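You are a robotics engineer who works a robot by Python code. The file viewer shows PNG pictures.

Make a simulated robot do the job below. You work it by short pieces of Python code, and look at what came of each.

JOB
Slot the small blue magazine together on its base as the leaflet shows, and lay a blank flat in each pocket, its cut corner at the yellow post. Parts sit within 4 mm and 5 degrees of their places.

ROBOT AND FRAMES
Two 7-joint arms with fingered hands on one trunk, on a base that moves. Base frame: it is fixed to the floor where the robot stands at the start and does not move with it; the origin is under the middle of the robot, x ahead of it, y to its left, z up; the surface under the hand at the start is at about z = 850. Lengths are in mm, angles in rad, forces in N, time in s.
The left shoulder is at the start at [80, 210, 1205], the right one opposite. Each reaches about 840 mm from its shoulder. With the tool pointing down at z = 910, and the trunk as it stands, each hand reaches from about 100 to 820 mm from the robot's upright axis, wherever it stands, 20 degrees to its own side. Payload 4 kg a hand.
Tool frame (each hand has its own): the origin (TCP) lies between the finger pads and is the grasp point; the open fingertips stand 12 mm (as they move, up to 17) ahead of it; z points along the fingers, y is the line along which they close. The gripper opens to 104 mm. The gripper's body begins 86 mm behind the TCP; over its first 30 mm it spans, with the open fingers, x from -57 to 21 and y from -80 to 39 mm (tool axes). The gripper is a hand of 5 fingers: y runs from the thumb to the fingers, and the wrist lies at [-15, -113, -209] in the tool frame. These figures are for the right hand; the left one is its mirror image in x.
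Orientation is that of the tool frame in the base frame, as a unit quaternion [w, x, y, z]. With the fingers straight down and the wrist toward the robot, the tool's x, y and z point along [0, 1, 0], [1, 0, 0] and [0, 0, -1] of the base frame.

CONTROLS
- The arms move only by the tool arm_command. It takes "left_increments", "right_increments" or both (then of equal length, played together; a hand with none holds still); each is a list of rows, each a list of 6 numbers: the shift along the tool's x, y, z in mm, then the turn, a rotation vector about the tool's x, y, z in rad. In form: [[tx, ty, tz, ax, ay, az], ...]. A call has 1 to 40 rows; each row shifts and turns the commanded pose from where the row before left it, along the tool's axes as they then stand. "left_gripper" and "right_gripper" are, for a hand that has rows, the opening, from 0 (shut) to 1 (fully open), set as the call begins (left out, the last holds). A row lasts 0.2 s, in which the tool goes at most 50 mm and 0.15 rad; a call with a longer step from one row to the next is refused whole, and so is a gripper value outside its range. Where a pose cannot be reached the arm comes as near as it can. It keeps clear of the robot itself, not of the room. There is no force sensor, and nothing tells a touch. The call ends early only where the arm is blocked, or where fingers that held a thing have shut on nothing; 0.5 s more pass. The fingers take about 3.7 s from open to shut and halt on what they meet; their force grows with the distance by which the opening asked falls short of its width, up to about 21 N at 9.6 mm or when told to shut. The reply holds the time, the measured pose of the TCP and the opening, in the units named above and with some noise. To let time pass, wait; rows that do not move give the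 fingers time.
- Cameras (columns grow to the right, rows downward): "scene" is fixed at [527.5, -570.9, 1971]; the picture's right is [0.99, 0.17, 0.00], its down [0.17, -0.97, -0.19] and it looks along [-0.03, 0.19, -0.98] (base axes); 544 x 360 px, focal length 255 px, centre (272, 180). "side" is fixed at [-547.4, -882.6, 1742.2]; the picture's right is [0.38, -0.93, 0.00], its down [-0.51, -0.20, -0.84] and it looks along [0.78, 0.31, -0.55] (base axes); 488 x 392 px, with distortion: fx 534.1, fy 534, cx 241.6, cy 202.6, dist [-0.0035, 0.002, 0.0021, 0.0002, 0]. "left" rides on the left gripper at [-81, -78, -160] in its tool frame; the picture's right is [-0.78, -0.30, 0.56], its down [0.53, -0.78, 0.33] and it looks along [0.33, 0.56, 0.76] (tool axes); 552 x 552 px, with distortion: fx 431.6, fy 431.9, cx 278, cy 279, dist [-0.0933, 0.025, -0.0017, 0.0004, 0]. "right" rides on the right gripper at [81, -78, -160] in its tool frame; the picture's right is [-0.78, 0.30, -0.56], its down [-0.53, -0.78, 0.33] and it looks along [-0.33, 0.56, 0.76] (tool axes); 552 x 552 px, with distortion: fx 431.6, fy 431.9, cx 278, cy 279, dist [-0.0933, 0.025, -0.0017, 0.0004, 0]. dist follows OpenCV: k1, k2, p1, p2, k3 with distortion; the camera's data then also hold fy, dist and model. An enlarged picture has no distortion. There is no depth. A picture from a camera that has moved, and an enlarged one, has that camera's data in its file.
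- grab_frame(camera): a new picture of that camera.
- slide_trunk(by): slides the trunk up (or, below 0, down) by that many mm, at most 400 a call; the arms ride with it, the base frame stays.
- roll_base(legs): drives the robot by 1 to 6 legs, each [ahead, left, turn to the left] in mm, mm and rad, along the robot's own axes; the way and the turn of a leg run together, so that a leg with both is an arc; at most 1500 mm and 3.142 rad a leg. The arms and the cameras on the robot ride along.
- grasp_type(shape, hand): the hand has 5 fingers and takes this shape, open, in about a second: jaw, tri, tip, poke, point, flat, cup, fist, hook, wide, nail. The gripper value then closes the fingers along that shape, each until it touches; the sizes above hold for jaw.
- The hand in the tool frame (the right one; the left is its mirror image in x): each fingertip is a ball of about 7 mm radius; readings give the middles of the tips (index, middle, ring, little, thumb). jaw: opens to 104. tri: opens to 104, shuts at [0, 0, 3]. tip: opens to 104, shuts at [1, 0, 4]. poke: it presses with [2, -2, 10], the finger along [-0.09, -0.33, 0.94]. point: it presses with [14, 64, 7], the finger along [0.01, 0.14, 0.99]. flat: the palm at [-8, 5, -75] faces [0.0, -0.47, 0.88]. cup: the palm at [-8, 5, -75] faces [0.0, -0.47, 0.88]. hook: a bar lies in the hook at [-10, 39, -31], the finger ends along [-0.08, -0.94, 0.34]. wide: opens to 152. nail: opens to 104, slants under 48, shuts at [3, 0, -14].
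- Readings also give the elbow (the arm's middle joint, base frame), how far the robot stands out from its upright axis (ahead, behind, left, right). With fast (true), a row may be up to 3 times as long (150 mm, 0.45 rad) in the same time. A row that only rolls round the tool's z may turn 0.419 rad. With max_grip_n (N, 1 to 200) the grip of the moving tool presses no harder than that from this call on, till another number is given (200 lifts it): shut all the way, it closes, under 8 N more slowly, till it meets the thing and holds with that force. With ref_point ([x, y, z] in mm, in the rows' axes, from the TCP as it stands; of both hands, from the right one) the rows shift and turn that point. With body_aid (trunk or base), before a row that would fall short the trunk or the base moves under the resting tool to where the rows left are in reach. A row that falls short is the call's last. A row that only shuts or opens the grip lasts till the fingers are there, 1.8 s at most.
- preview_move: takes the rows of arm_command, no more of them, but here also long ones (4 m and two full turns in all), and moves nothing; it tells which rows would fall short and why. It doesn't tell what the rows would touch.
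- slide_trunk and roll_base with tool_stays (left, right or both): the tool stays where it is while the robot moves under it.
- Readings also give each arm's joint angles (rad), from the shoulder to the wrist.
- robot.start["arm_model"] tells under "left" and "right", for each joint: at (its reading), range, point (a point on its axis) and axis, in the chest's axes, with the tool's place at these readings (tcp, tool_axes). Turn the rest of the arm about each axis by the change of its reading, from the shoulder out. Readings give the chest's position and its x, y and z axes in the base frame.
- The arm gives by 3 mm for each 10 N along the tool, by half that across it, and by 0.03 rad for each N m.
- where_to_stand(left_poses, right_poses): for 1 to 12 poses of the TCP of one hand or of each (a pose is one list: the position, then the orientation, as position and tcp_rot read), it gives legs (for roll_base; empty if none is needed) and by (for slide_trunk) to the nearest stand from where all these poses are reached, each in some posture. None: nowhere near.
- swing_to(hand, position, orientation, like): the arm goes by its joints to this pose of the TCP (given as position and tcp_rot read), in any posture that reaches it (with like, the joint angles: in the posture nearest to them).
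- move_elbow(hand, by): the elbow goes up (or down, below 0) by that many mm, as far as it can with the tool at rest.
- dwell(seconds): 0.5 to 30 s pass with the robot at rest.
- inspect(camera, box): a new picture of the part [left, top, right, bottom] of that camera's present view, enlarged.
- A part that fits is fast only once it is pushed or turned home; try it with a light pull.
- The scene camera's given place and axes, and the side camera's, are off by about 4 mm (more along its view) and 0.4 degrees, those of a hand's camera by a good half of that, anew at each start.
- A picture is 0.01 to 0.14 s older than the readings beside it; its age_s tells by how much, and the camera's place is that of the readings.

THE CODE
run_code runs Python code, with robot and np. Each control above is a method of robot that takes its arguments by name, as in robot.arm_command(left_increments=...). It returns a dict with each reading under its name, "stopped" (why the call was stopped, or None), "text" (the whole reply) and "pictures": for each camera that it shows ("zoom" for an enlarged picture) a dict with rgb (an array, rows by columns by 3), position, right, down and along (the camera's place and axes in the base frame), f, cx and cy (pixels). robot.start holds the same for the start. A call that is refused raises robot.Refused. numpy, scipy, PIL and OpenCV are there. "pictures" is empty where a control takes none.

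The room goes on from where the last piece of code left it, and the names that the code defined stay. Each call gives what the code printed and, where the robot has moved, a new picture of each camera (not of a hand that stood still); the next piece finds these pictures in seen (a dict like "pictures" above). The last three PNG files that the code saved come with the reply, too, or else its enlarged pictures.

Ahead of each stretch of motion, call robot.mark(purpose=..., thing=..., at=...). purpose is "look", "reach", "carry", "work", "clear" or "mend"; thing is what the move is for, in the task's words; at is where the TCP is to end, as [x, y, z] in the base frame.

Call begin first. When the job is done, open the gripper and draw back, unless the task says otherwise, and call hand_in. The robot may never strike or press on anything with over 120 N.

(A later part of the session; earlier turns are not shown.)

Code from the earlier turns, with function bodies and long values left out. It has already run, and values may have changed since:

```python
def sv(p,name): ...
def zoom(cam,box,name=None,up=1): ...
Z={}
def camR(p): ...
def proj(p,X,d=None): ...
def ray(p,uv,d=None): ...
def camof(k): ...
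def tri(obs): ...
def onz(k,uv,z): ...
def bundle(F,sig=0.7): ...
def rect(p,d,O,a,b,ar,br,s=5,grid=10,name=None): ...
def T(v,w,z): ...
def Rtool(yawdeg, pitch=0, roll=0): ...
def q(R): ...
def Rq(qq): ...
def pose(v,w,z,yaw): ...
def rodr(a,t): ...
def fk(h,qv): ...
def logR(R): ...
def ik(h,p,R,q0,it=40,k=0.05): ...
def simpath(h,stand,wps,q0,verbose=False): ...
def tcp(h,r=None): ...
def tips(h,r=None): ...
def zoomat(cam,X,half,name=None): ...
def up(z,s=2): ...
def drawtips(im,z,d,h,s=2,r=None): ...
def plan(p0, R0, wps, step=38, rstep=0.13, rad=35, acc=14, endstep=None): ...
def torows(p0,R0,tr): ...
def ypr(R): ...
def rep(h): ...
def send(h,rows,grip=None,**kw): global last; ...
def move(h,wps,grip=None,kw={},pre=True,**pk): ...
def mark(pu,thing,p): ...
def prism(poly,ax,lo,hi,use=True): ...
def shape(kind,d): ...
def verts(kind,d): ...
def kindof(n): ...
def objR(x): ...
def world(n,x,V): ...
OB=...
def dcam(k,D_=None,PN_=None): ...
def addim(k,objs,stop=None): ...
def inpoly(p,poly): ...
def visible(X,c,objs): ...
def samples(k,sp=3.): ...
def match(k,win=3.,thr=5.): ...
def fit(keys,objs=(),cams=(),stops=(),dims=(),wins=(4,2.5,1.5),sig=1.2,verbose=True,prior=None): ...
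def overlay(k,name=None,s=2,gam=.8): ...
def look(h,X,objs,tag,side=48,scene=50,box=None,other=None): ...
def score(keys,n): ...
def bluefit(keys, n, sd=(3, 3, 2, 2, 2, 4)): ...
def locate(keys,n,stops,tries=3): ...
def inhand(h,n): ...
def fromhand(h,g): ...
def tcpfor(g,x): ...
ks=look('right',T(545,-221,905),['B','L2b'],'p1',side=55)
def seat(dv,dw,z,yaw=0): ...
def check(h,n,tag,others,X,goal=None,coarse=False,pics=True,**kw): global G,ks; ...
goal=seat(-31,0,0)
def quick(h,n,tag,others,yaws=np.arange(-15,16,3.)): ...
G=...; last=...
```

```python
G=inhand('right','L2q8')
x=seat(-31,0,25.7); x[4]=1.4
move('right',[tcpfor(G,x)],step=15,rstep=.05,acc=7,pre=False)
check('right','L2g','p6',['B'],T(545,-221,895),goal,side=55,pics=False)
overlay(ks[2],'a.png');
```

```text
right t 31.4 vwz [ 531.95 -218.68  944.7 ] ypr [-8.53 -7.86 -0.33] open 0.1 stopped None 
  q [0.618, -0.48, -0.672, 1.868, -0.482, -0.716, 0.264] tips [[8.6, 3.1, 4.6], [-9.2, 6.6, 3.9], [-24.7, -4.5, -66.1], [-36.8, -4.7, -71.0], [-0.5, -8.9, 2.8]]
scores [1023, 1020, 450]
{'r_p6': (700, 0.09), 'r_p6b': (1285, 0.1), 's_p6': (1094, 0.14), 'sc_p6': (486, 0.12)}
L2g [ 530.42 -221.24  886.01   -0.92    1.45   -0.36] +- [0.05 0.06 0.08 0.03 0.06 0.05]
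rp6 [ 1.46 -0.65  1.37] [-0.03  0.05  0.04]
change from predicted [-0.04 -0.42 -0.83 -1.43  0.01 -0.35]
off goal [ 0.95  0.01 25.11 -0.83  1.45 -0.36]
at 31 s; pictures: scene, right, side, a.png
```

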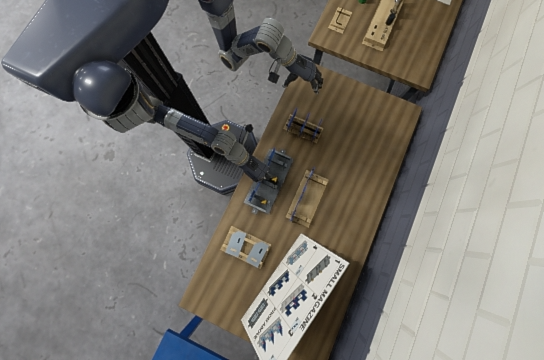

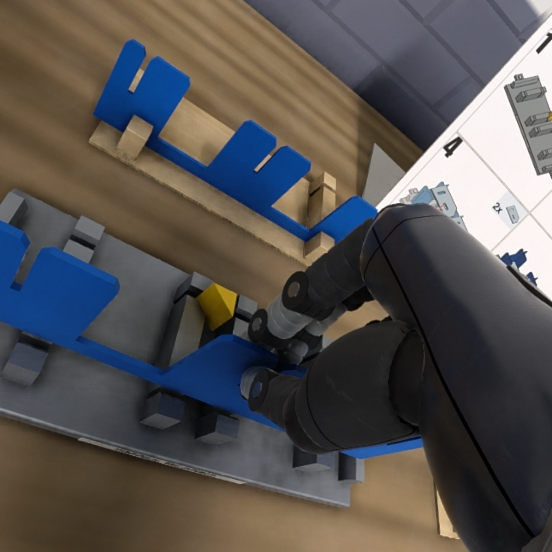

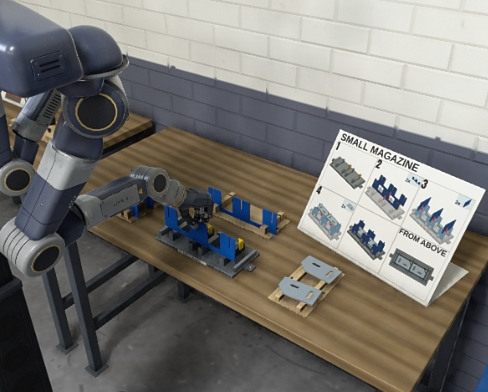

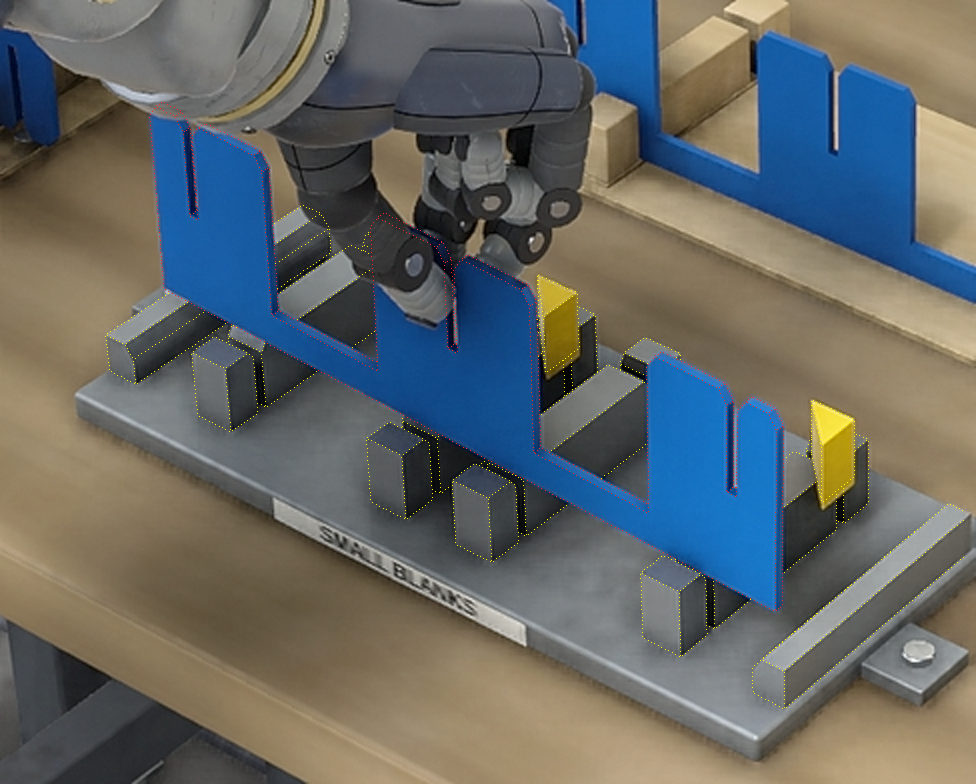

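```python
x1=seat(-31,0,23.5,-0.3); x1[4]=1.4
move('right',[tcpfor(G,x1),tcpfor(G,seat(-31,0,15.5,-0.3))],step=3.5,rstep=.02,acc=2.5,rad=1,pre=False)
check('right','L2h','p7',['B'],T(545,-221,895),goal,side=55,pics=False)
overlay(ks[2],'a.png');
```

```text
right t 32.5 vwz [ 531.29 -217.41  935.5 ] ypr [-7.88 -7.58 -1.43] open 0.1 stopped None 
  q [0.627, -0.475, -0.686, 1.831, -0.518, -0.703, 0.281] tips [[8.6, 3.1, 4.6], [-9.2, 6.6, 3.9], [-24.7, -4.5, -66.1], [-36.8, -4.7, -71.0], [-0.5, -8.9, 2.8]]
scores [1061, 1060, 1060]
{'r_p7': (642, 0.09), 'r_p7b': (1158, 0.09), 's_p7': (1069, 0.11), 'sc_p7': (474, 0.13)}
L2h [ 529.58 -220.23  875.97   -0.31    0.61   -0.11] +- [0.05 0.06 0.08 0.03 0.05 0.05]
rp7 [ 0.94  0.91 -0.04] [-0.12 -0.03 -0.02]
change from predicted [ 0.22  0.81 -0.91  0.12  0.19 -0.18]
off goal [ 0.1   1.02 15.06 -0.22  0.61 -0.11]
at 33 s; pictures: scene, right, side, a.png
```

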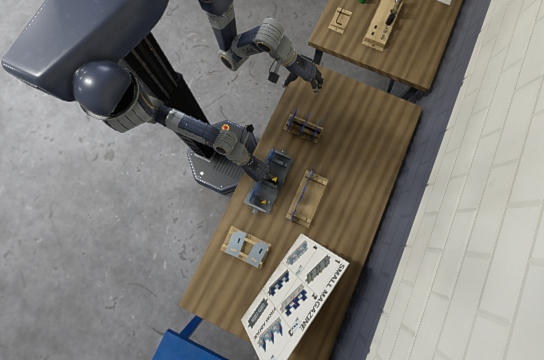

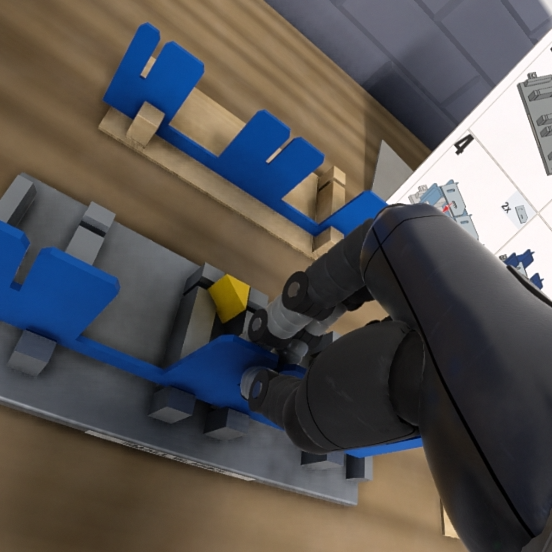

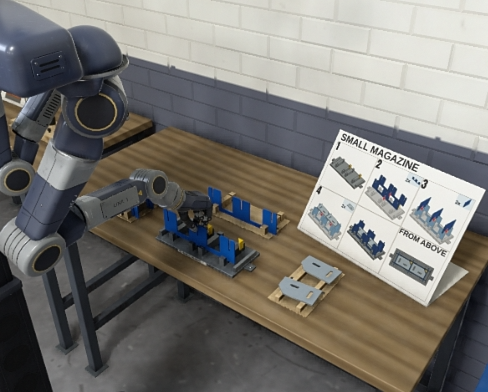

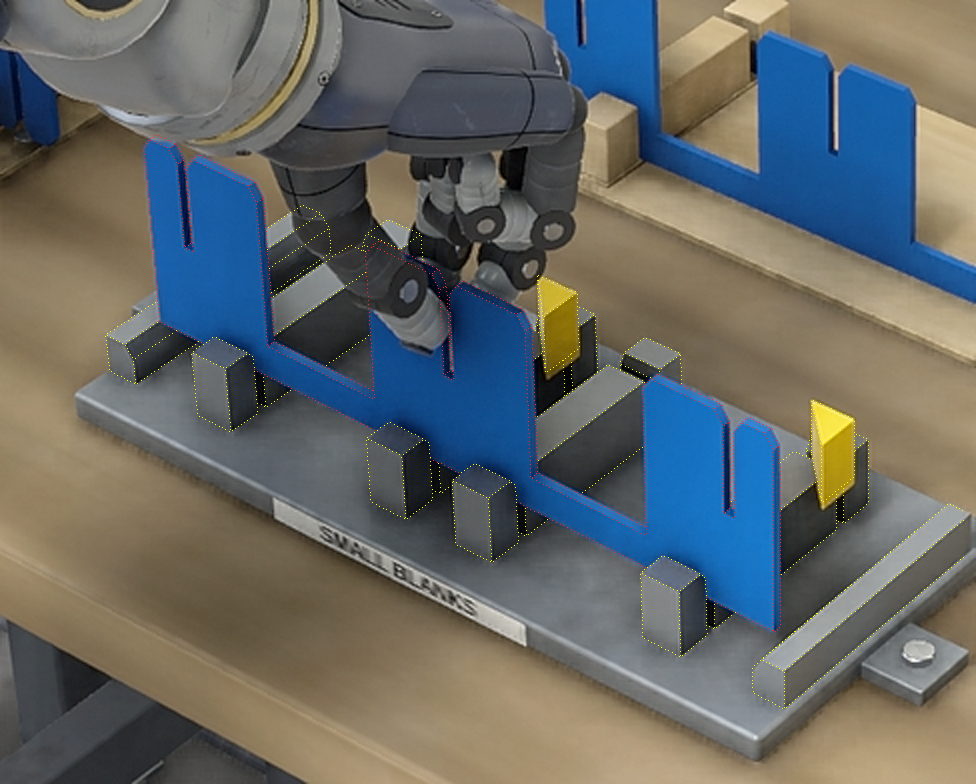

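```python
mark('work','first long plate',tcpfor(G,goal)[0])
move('right',[tcpfor(G,seat(-31,0,12)),tcpfor(G,seat(-31,0,-2))],step=5,rstep=.02,acc=3,rad=1,pre=False)
check('right','LN','p8',['B'],T(545,-221,895),goal,side=55,pics=False)
overlay(ks[2],'a.png');
```

```text
right t 33.8 vwz [ 531.93 -216.72  919.5 ] ypr [-7.84 -7.77 -1.97] open 0.1 stopped None 
  q [0.635, -0.475, -0.679, 1.777, -0.546, -0.648, 0.307] tips [[8.6, 3.1, 4.6], [-9.1, 5.6, 2.2], [-24.7, -4.5, -66.1], [-36.8, -4.7, -71.0], [-0.5, -8.9, 2.8]]
scores [971, 454, 249]
{'r_p8': (711, 0.1), 'r_p8b': (1098, 0.12), 's_p8': (1040, 0.14), 'sc_p8': (461, 0.13)}
LN [ 529.54 -221.32  860.81   -0.22   -0.      0.05] +- [0.05 0.06 0.08 0.03 0.06 0.05]
rp8 [-0.74 -0.86  0.57] [-0.08 -0.1  -0.  ]
change from predicted [-0.79 -1.21  0.81  0.13 -0.05  0.27]
off goal [ 0.07 -0.08 -0.1  -0.12 -0.    0.05]
at 34 s; pictures: scene, right, side, a.png
```

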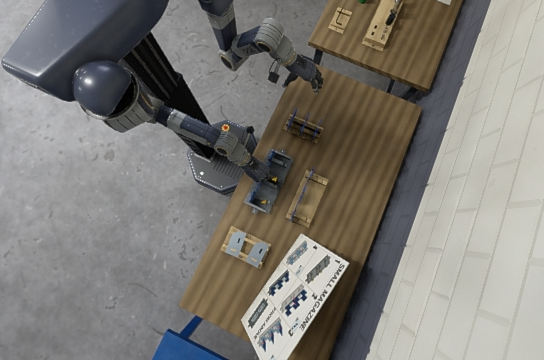

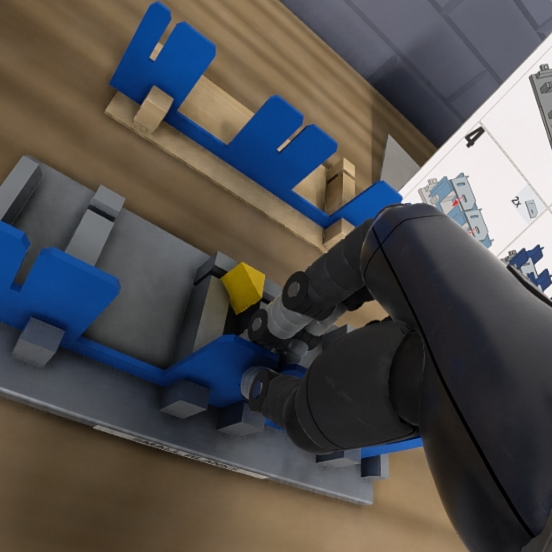

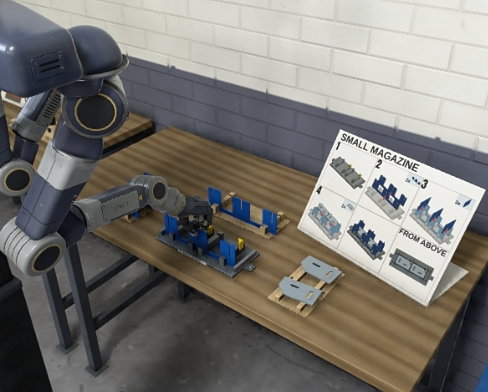

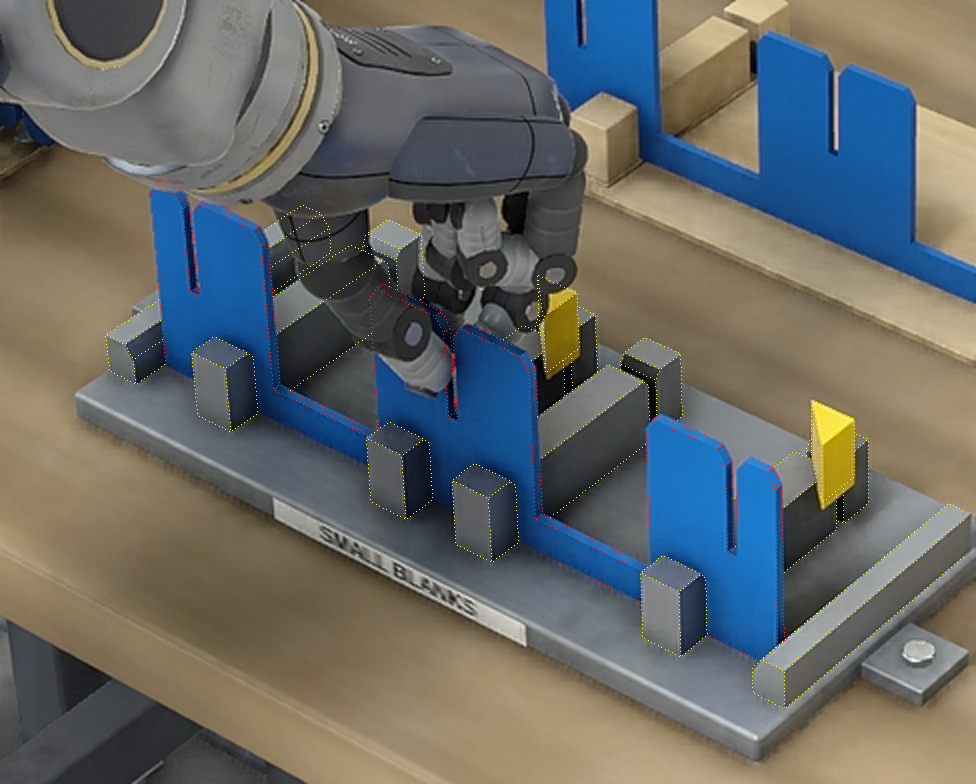

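```python
p,R=tcp('right')
mark('clear','first long plate',p+[0,0,45])
send('right',[[0]*6],grip=0.25)
p,R=tcp('right'); L=OB['L1']; tg=T(L[0]+.7,L[1]-5,914)
mark('reach','second long plate',tg)
move('right',[(p+[0,0,55],R),(tg+[0,0,60],Rtool(-.08)),(tg,Rtool(-.08))],rad=25,acc=12)
ks=look('right',T(715,-221,900),['L1'],'g3')
fit(ks,[],stops=['rg3'],wins=(5,3,1.5))
```

```text
right t 35.3 vwz [ 531.22 -216.39  918.5 ] ypr [-7.84 -7.77 -1.97] open 27.9 stopped None 
  q [0.635, -0.473, -0.677, 1.772, -0.546, -0.646, 0.307] tips [[9.2, 20.8, 3.8], [-8.2, 19.7, 2.6], [-24.2, -6.8, -56.9], [-37.4, -7.9, -62.5], [0.4, -21.4, 2.9]]
11 rows; preview: every row is in reach
right fingertips at the last pose, as now bent (base frame): [[654.0, -404.0, 910.0], [649.0, -421.0, 911.0], [620.0, -430.0, 971.0], [614.0, -441.0, 976.0], [612.0, -402.0, 911.0]]
right t 38.0 vwz [ 716.69 -227.19  912.8 ] ypr [-0.12  0.12 -0.34] open 27.8 stopped None 
  q [0.459, 0.475, -0.939, 1.183, 0.075, -0.897, 0.51] tips [[9.6, 19.6, 3.9], [-8.9, 20.1, 3.7], [-25.4, -8.1, -56.3], [-37.4, -7.9, -62.5], [0.4, -21.4, 2.9]]
{'r_g3': (344, 0.1), 'r_g3b': (508, 0.11), 's_g3': (494, 0.07), 'sc_g3': (93, 0.13)}
rg3 [ 0.55 -0.68 -0.15] [0.   0.03 0.03]
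at 38 s; pictures: scene, right, side, 134_zoom.png, 135_zoom.png, 136_zoom.png
```

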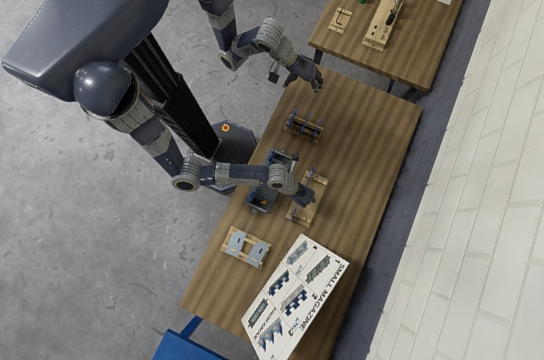

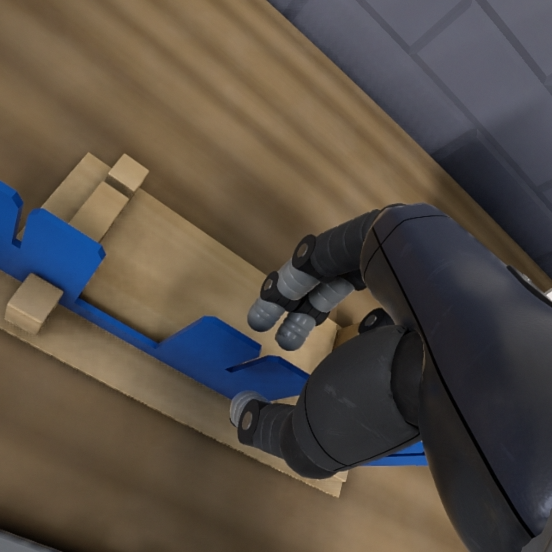

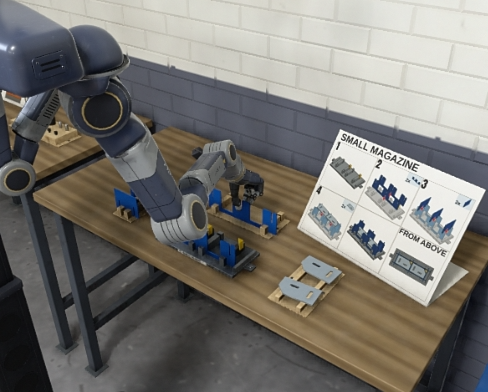

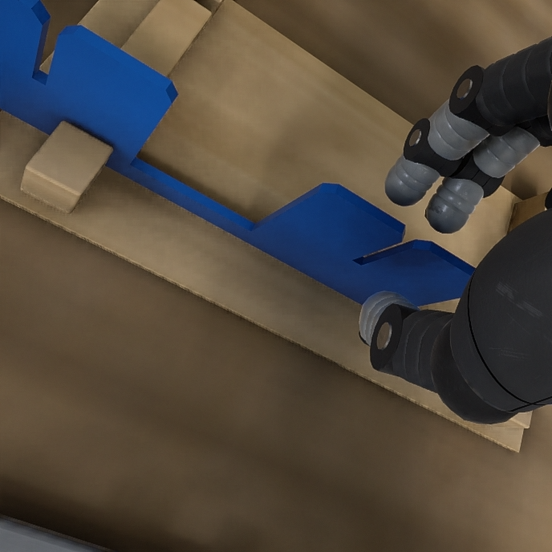

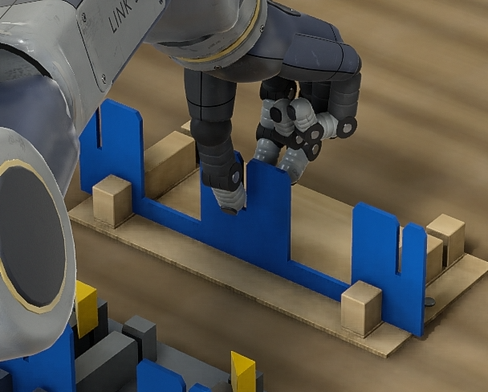

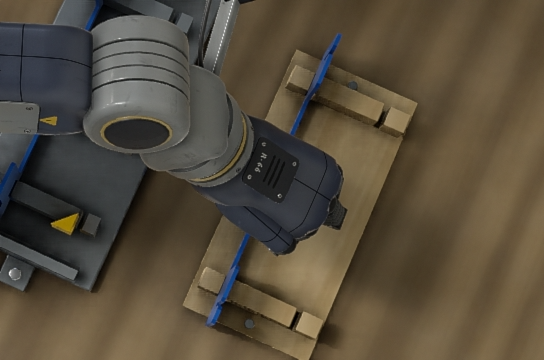

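```python
send('right',[[0]*6],grip=0,max_grip_n=9)
G=inhand('right','L1'); goal=seat(31,0,0)
p,R=tcp('right')
mark('carry','second long plate',tcpfor(G,goal)[0])
move('right',[(p+[0,0,66],R),tcpfor(G,seat(50,0,58)),tcpfor(G,seat(34,0,52))],acc=10,rad=30,pre=False)
check('right','L1b','p9',['B','LN'],T(575,-221,905),goal,side=55,pics=False,coarse=True)
overlay(ks[1],'a.png'); overlay(ks[2],'b.png');
```

```text
right t 39.9 vwz [ 716.86 -227.04  912.6 ] ypr [-0.12  0.12 -0.34] open 0.7 stopped None 
  q [0.457, 0.475, -0.939, 1.182, 0.073, -0.897, 0.511] tips [[8.2, 3.6, 4.1], [-8.8, 4.4, 3.2], [-24.6, -7.8, -59.6], [-36.6, -8.5, -66.2], [-0.1, -9.2, 2.2]]
right t 42.1 vwz [ 596.24 -226.76  970.8 ] ypr [-0.12  0.05 -0.25] open 0.0 stopped None 
  q [0.792, -0.028, -0.965, 1.778, -0.143, -1.124, 0.185] tips [[8.5, 3.2, 3.8], [-8.9, 6.2, 2.5], [-24.9, -3.9, -64.4], [-37.6, -5.9, -69.3], [-0.4, -8.9, 2.6]]
scores [1082, 1081, 1081]
{'r_p9': (878, 0.1), 'r_p9b': (1568, 0.11), 's_p9': (1529, 0.16), 'sc_p9': (480, 0.16)}
L1b [ 590.87 -224.43  913.5     6.13   -2.4     2.58] +- [0.04 0.06 0.07 0.03 0.05 0.04]
rp9 [ 0.28  1.09 -0.85] [-0.05 -0.    0.13]
change from predicted [-4.42 -3.36 -0.42  6.21 -2.49  2.73]
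off goal [-0.6  -3.09 52.59  6.22 -2.4   2.58]
at 42 s; pictures: scene, right, side, a.png, b.png
```

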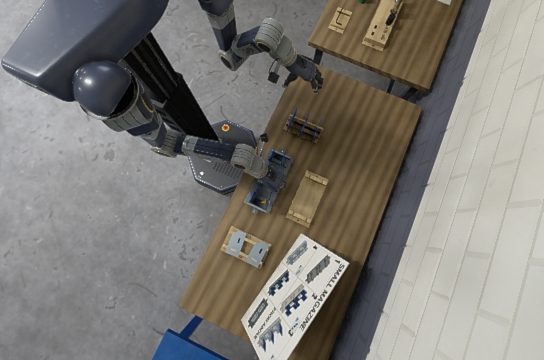

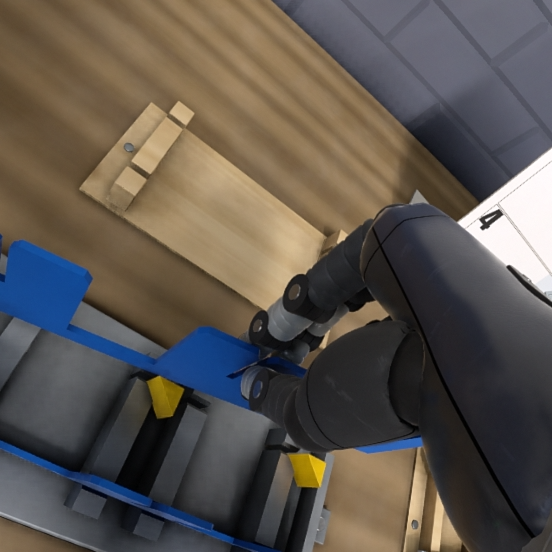

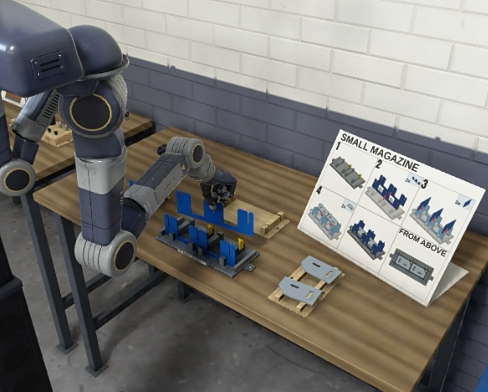

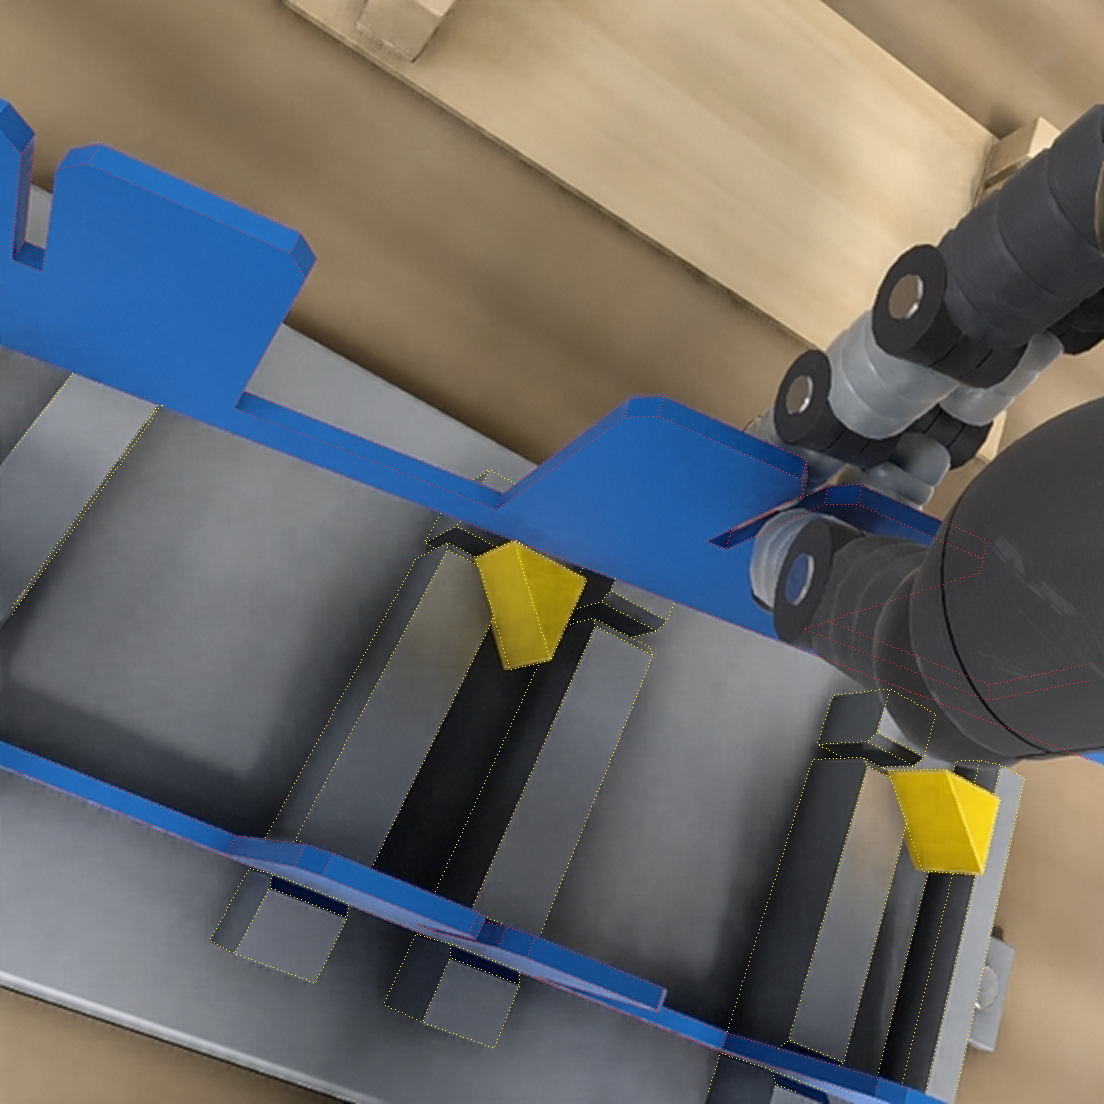

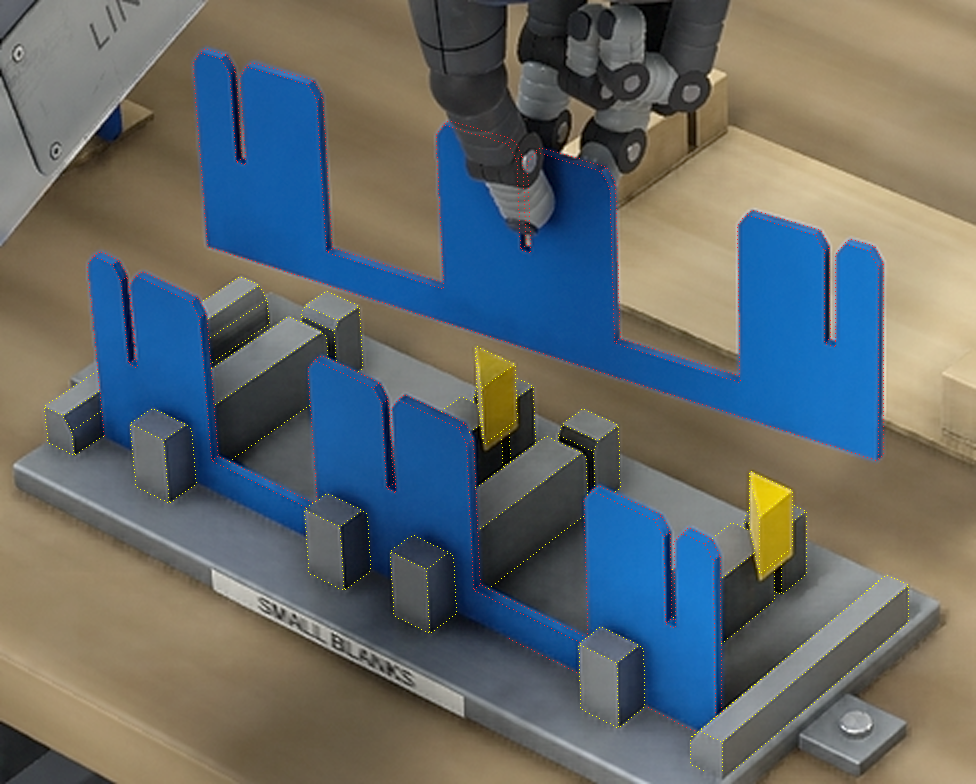

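```python
x3=seat(31.2,0,27.5,0); x3[4]=-0.8
move('right',[tcpfor(G,seat(34,0,48,3.5)),tcpfor(G,seat(33.5,0,41,2.5)),tcpfor(G,x3)],step=9,rstep=.04,acc=5,rad=3,pre=False)
check('right','L1c','p10',['B','LN'],T(575,-221,900),goal,side=55,pics=False)
overlay(ks[2],'b.png');
```

```text
right t 43.8 vwz [ 592.58 -225.89  946.1 ] ypr [-6.38 -2.55  1.31] open 0.0 stopped None 
  q [0.808, -0.145, -0.929, 1.731, -0.264, -0.965, 0.267] tips [[8.4, 3.8, 3.6], [-8.9, 6.2, 2.5], [-24.9, -4.3, -66.1], [-37.1, -5.6, -71.4], [-0.6, -8.8, 3.1]]
scores [833, 545, 511]
{'r_p10': (895, 0.13), 'r_p10b': (1561, 0.15), 's_p10': (1470, 0.19), 'sc_p10': (443, 0.16)}
L1c [ 590.77 -221.37  893.09    0.84    1.87   -0.05] +- [0.05 0.06 0.08 0.03 0.06 0.04]
rp10 [ 0.86 -0.24  0.27] [-0.02 -0.05  0.09]
change from predicted [ 0.51  0.36  4.39  0.96  2.71 -0.12]
off goal [-0.71 -0.03 32.18  0.94  1.87 -0.05]
at 44 s; pictures: scene, right, side, b.png
```

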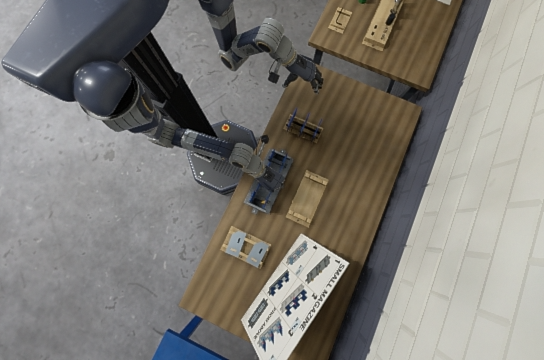

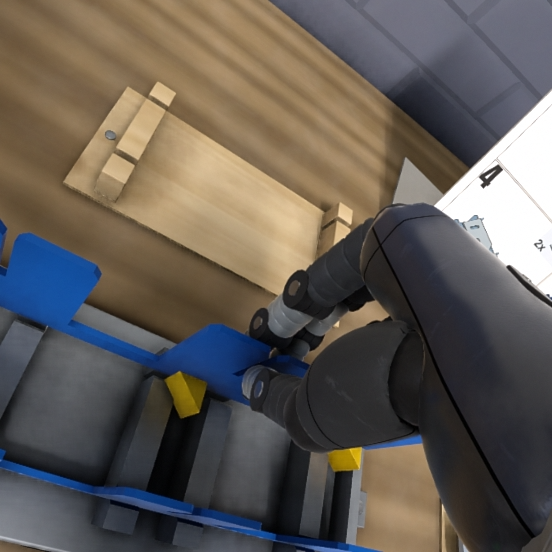

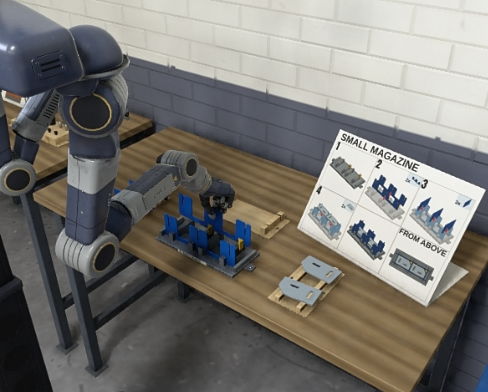

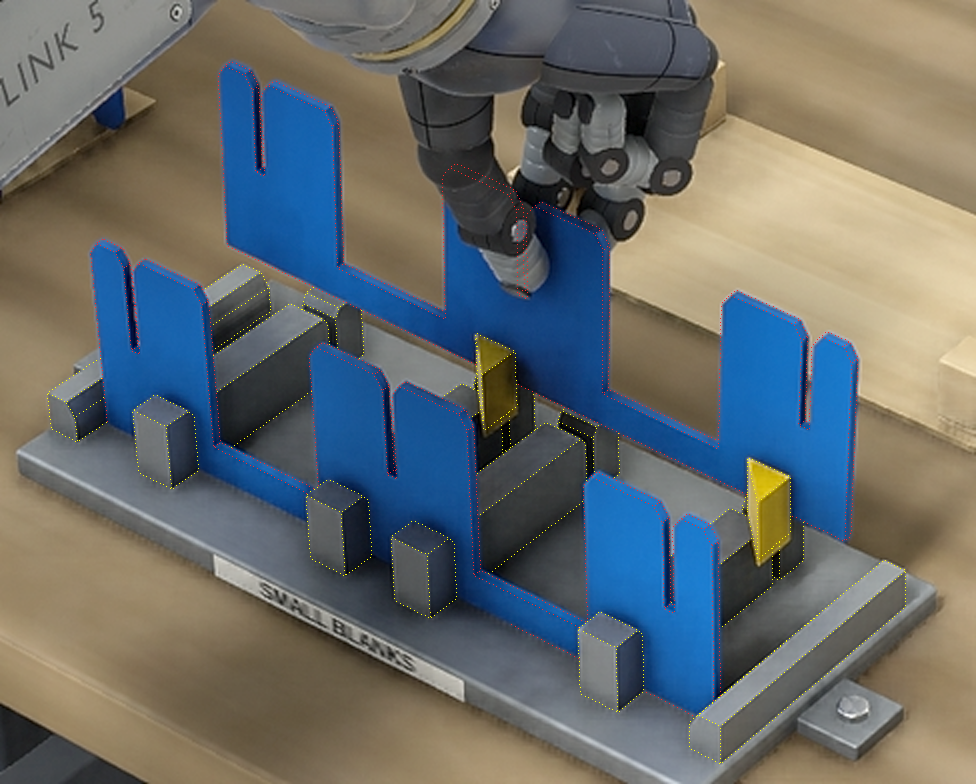

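```python
fit(ks,['L1c','LN'],stops=['rp10'],wins=(3,1.5)); G=inhand('right','L1c')
x1=seat(31.4,0,26,0); x1[4]=0.8
move('right',[tcpfor(G,x1),tcpfor(G,seat(31.2,0,15.5,0))],step=4,rstep=.02,acc=3,rad=1,pre=False)
check('right','L1d','p11',['B','LN'],T(575,-221,900),goal,side=55,pics=False)
overlay(ks[2],'b.png');
```

```text
{'r_p10': (898, 0.1), 'r_p10b': (1564, 0.09), 's_p10': (1495, 0.12), 'sc_p10': (454, 0.13)}
L1c [ 590.92 -221.33  893.      0.87    1.85   -0.03] +- [0.05 0.06 0.08 0.03 0.06 0.05]
LN [ 529.87 -221.31  860.88   -0.1     0.01   -0.03] +- [0.04 0.07 0.08 0.02 0.06 0.05]
rp10 [ 0.77 -0.37  0.46] [-0.01 -0.06  0.02]
right t 45.2 vwz [ 593.06 -224.2   929.6 ] ypr [-7.01 -2.57 -0.48] open 0.0 stopped None 
  q [0.796, -0.136, -0.953, 1.672, -0.337, -0.932, 0.344] tips [[8.4, 3.8, 3.6], [-8.9, 6.2, 2.5], [-24.9, -4.3, -66.1], [-37.1, -5.6, -71.4], [0.0, -8.8, 3.3]]
scores [943, 943, 298]
{'r_p11': (976, 0.08), 'r_p11b': (1613, 0.09), 's_p11': (1377, 0.09), 'sc_p11': (444, 0.14)}
L1d [ 591.59 -221.32  876.21   -0.31   -0.49    0.16] +- [0.04 0.06 0.08 0.03 0.06 0.04]
rp11 [ 0.92 -0.22  0.82] [ 0.02  0.03 -0.04]
change from predicted [ 0.33 -0.04 -0.17 -0.47 -0.55  0.01]
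off goal [ 0.12  0.03 15.3  -0.22 -0.49  0.16]
at 45 s; pictures: scene, right, side, b.png
```

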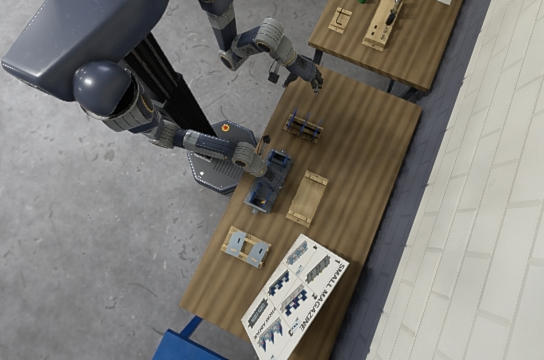

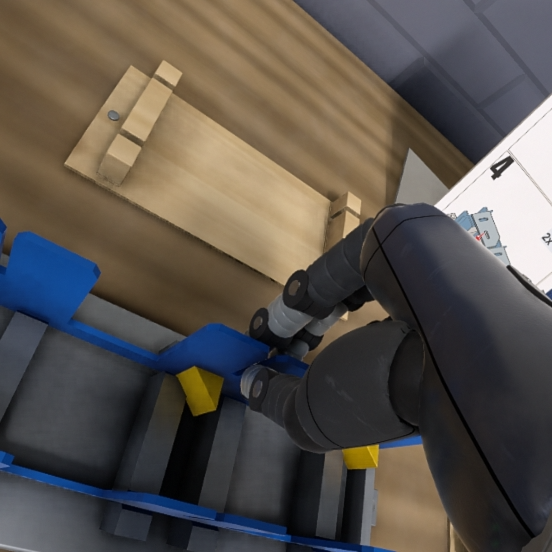

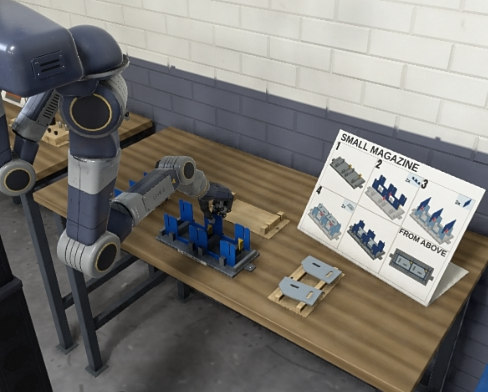

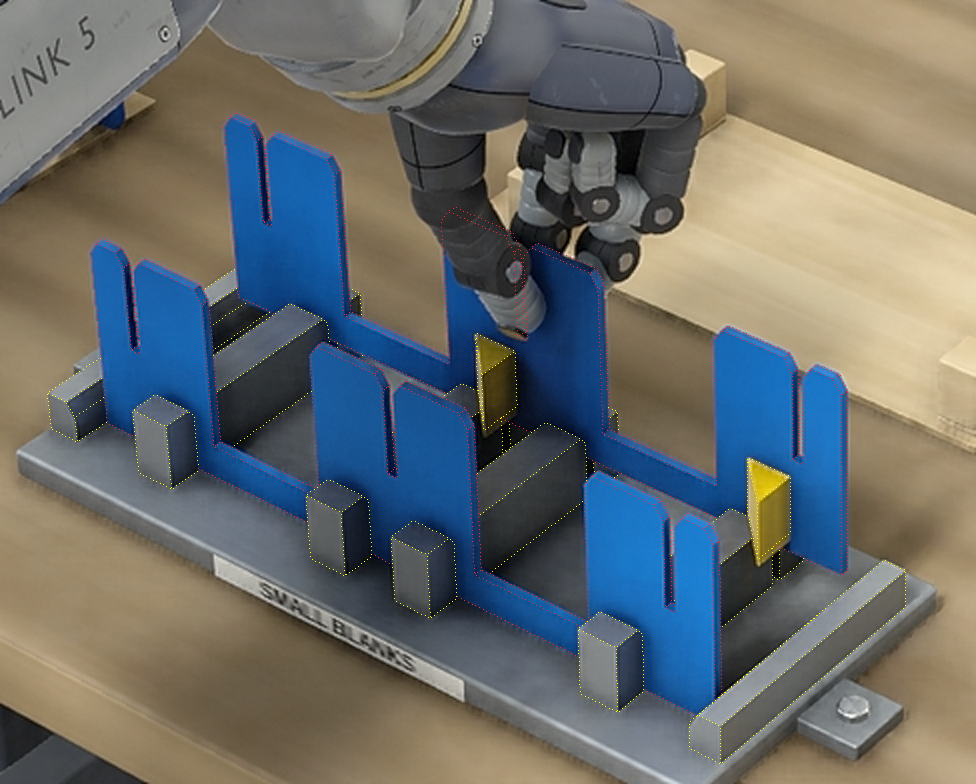

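```python
mark('work','second long plate',tcpfor(G,goal)[0])
move('right',[tcpfor(G,seat(31,-0.2,-1.2,-.1))],step=5,rstep=.02,acc=3,rad=1,pre=False)
check('right','LF','p12',['B','LN'],T(575,-221,900),goal,side=55,pics=False)
overlay(ks[2],'b.png');
```

```text
right t 46.6 vwz [ 593.13 -225.63  913.1 ] ypr [-7.02 -2.64  0.02] open 0.0 stopped None 
  q [0.798, -0.145, -0.93, 1.623, -0.326, -0.869, 0.335] tips [[8.4, 3.8, 3.6], [-8.9, 6.2, 2.5], [-24.9, -4.3, -66.1], [-37.1, -5.6, -71.4], [0.0, -8.8, 3.3]]
scores [974, 965, 615]
{'r_p12': (1002, 0.09), 'r_p12b': (1542, 0.09), 's_p12': (1261, 0.09), 'sc_p12': (447, 0.14)}
LF [ 591.51 -221.69  860.86   -0.25   -0.01    0.27] +- [0.05 0.06 0.09 0.03 0.06 0.04]
rp12 [ 1.15  1.14 -0.12] [-0.12  0.01 -0.04]
change from predicted [-0.28  0.6   1.13  0.05 -0.02  0.23]
off goal [ 0.03 -0.34 -0.05 -0.16 -0.01  0.27]
at 47 s; pictures: scene, right, side, b.png
```

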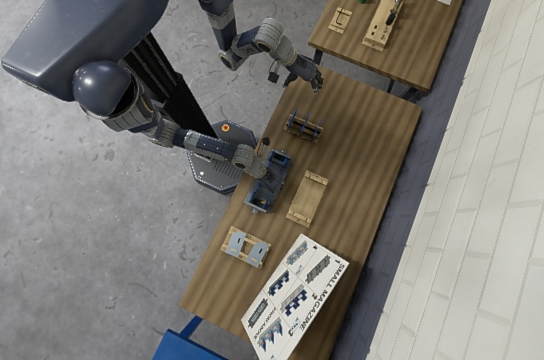

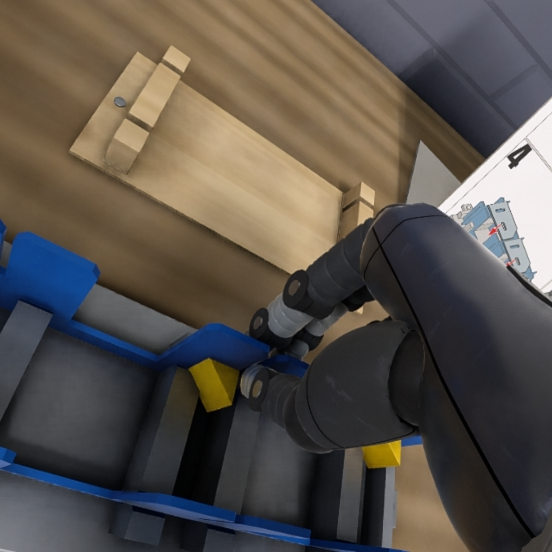

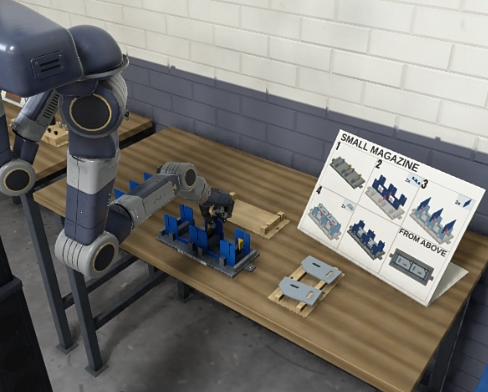

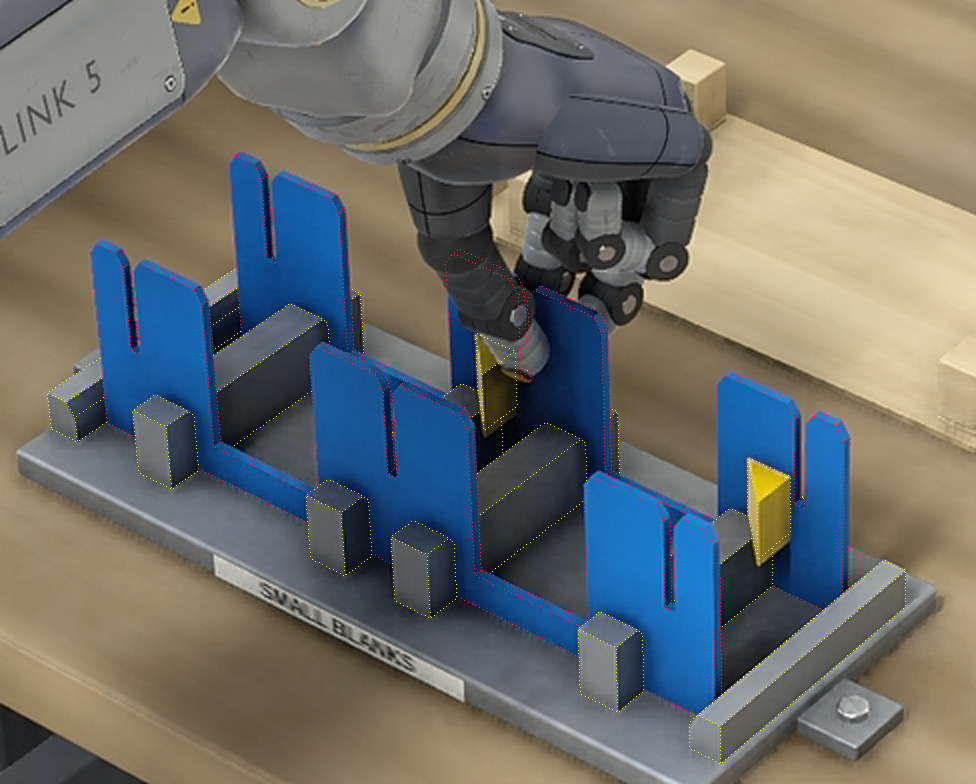

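```python
def move2(wl,wr,gl=None,gr=None,pre=True,**pk):
    global last
    rows={}
    for h,w in (('left',wl),('right',wr)):
        p0,R0=tcp(h); rows[h]=torows(p0,R0,plan(p0,R0,w,**pk))
    n=max(map(len,rows.values())); a={h+'_increments':rows[h]+[[0]*6]*(n-len(rows[h])) for h in rows}
    t=robot.preview_move(**a)['text']; print(n,t)
    if not t.startswith('every row'): return
    if gl is not None: a['left_gripper']=gl
    if gr is not None: a['right_gripper']=gr
    last=robot.arm_command(**a); rep('left'); rep('right')
p,R=tcp('right')
mark('clear','second long plate',T(546,-522,960))
send('right',[[0]*6],grip=0.15)
C=OB['C3']
mark('reach','first cross plate',T(C[0]+.7,C[1],914))
last=robot.grasp_type(shape='tri',hand='left')
p,R=tcp('right')
move2([(T(C[0],C[1],985),Rtool(0)),(T(C[0]+.7,C[1],945),Rtool(-.06))],[(p+T(0,-3,75),R),(T(546,-522,975),Rtool(5.6))],gl=0.25,gr=0.7,acc=12,rad=30)
ks=look('left',T(600,68,900),['C1','C2','C3'],'c0',side=0,scene=45)
fit(ks,[],stops=['lc0'],wins=(8,5,3,1.5))
overlay(ks[1],'a.png');
```

```text
right t 48.1 vwz [ 593.3  -225.48  914.1 ] ypr [-7.02 -2.64  0.02] open 15.5 stopped None 
  q [0.798, -0.143, -0.93, 1.621, -0.325, -0.867, 0.335] tips [[8.5, 14.8, 4.1], [-9.1, 15.0, 2.7], [-24.7, -7.0, -57.6], [-35.9, -8.2, -64.5], [0.4, -15.4, 3.4]]
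13 every row is in reach
left fingertips at the last pose, as now bent (base frame): [[710.0, -131.0, 943.0], [715.0, -114.0, 942.0], [656.0, -81.0, 999.0], [657.0, -70.0, 1003.0], [599.0, -92.0, 944.0]]
right fingertips at the last pose, as now bent (base frame): [[405.0, -641.0, 969.0], [403.0, -658.0, 970.0], [378.0, -670.0, 1029.0], [375.0, -682.0, 1035.0], [374.0, -644.0, 970.0]]
left t 52.8 vwz [659.96  70.26 946.5 ] ypr [0.14 0.11 0.23] open 25.4 stopped None 
  q [-0.077, 0.176, -0.066, 1.501, -0.091, -1.038, 0.166] tips [[-8.9, 20.1, 4.4], [8.5, 20.2, 4.7], [25.7, -6.5, -54.8], [36.0, -7.9, -61.9], [-0.1, -20.8, 3.1]]
right t 52.8 vwz [ 544.86 -521.14  971.8 ] ypr [ 5.59 -0.38  0.28] open 72.0 stopped None 
  q [1.225, 0.216, -0.412, 1.56, 0.6, -1.347, -0.913] tips [[8.4, 43.4, 3.8], [-8.1, 43.7, 4.1], [-24.5, -8.0, -56.3], [-37.4, -7.9, -62.6], [0.3, -44.6, 3.0]]
{'l_c0': (257, 0.13), 'l_c0b': (474, 0.11), 'sc_c0': (233, 0.14)}
lc0 [-0.73  0.4  -0.54] [-0.01 -0.07  0.08]
at 53 s; pictures: scene, right, left, side, a.png
```

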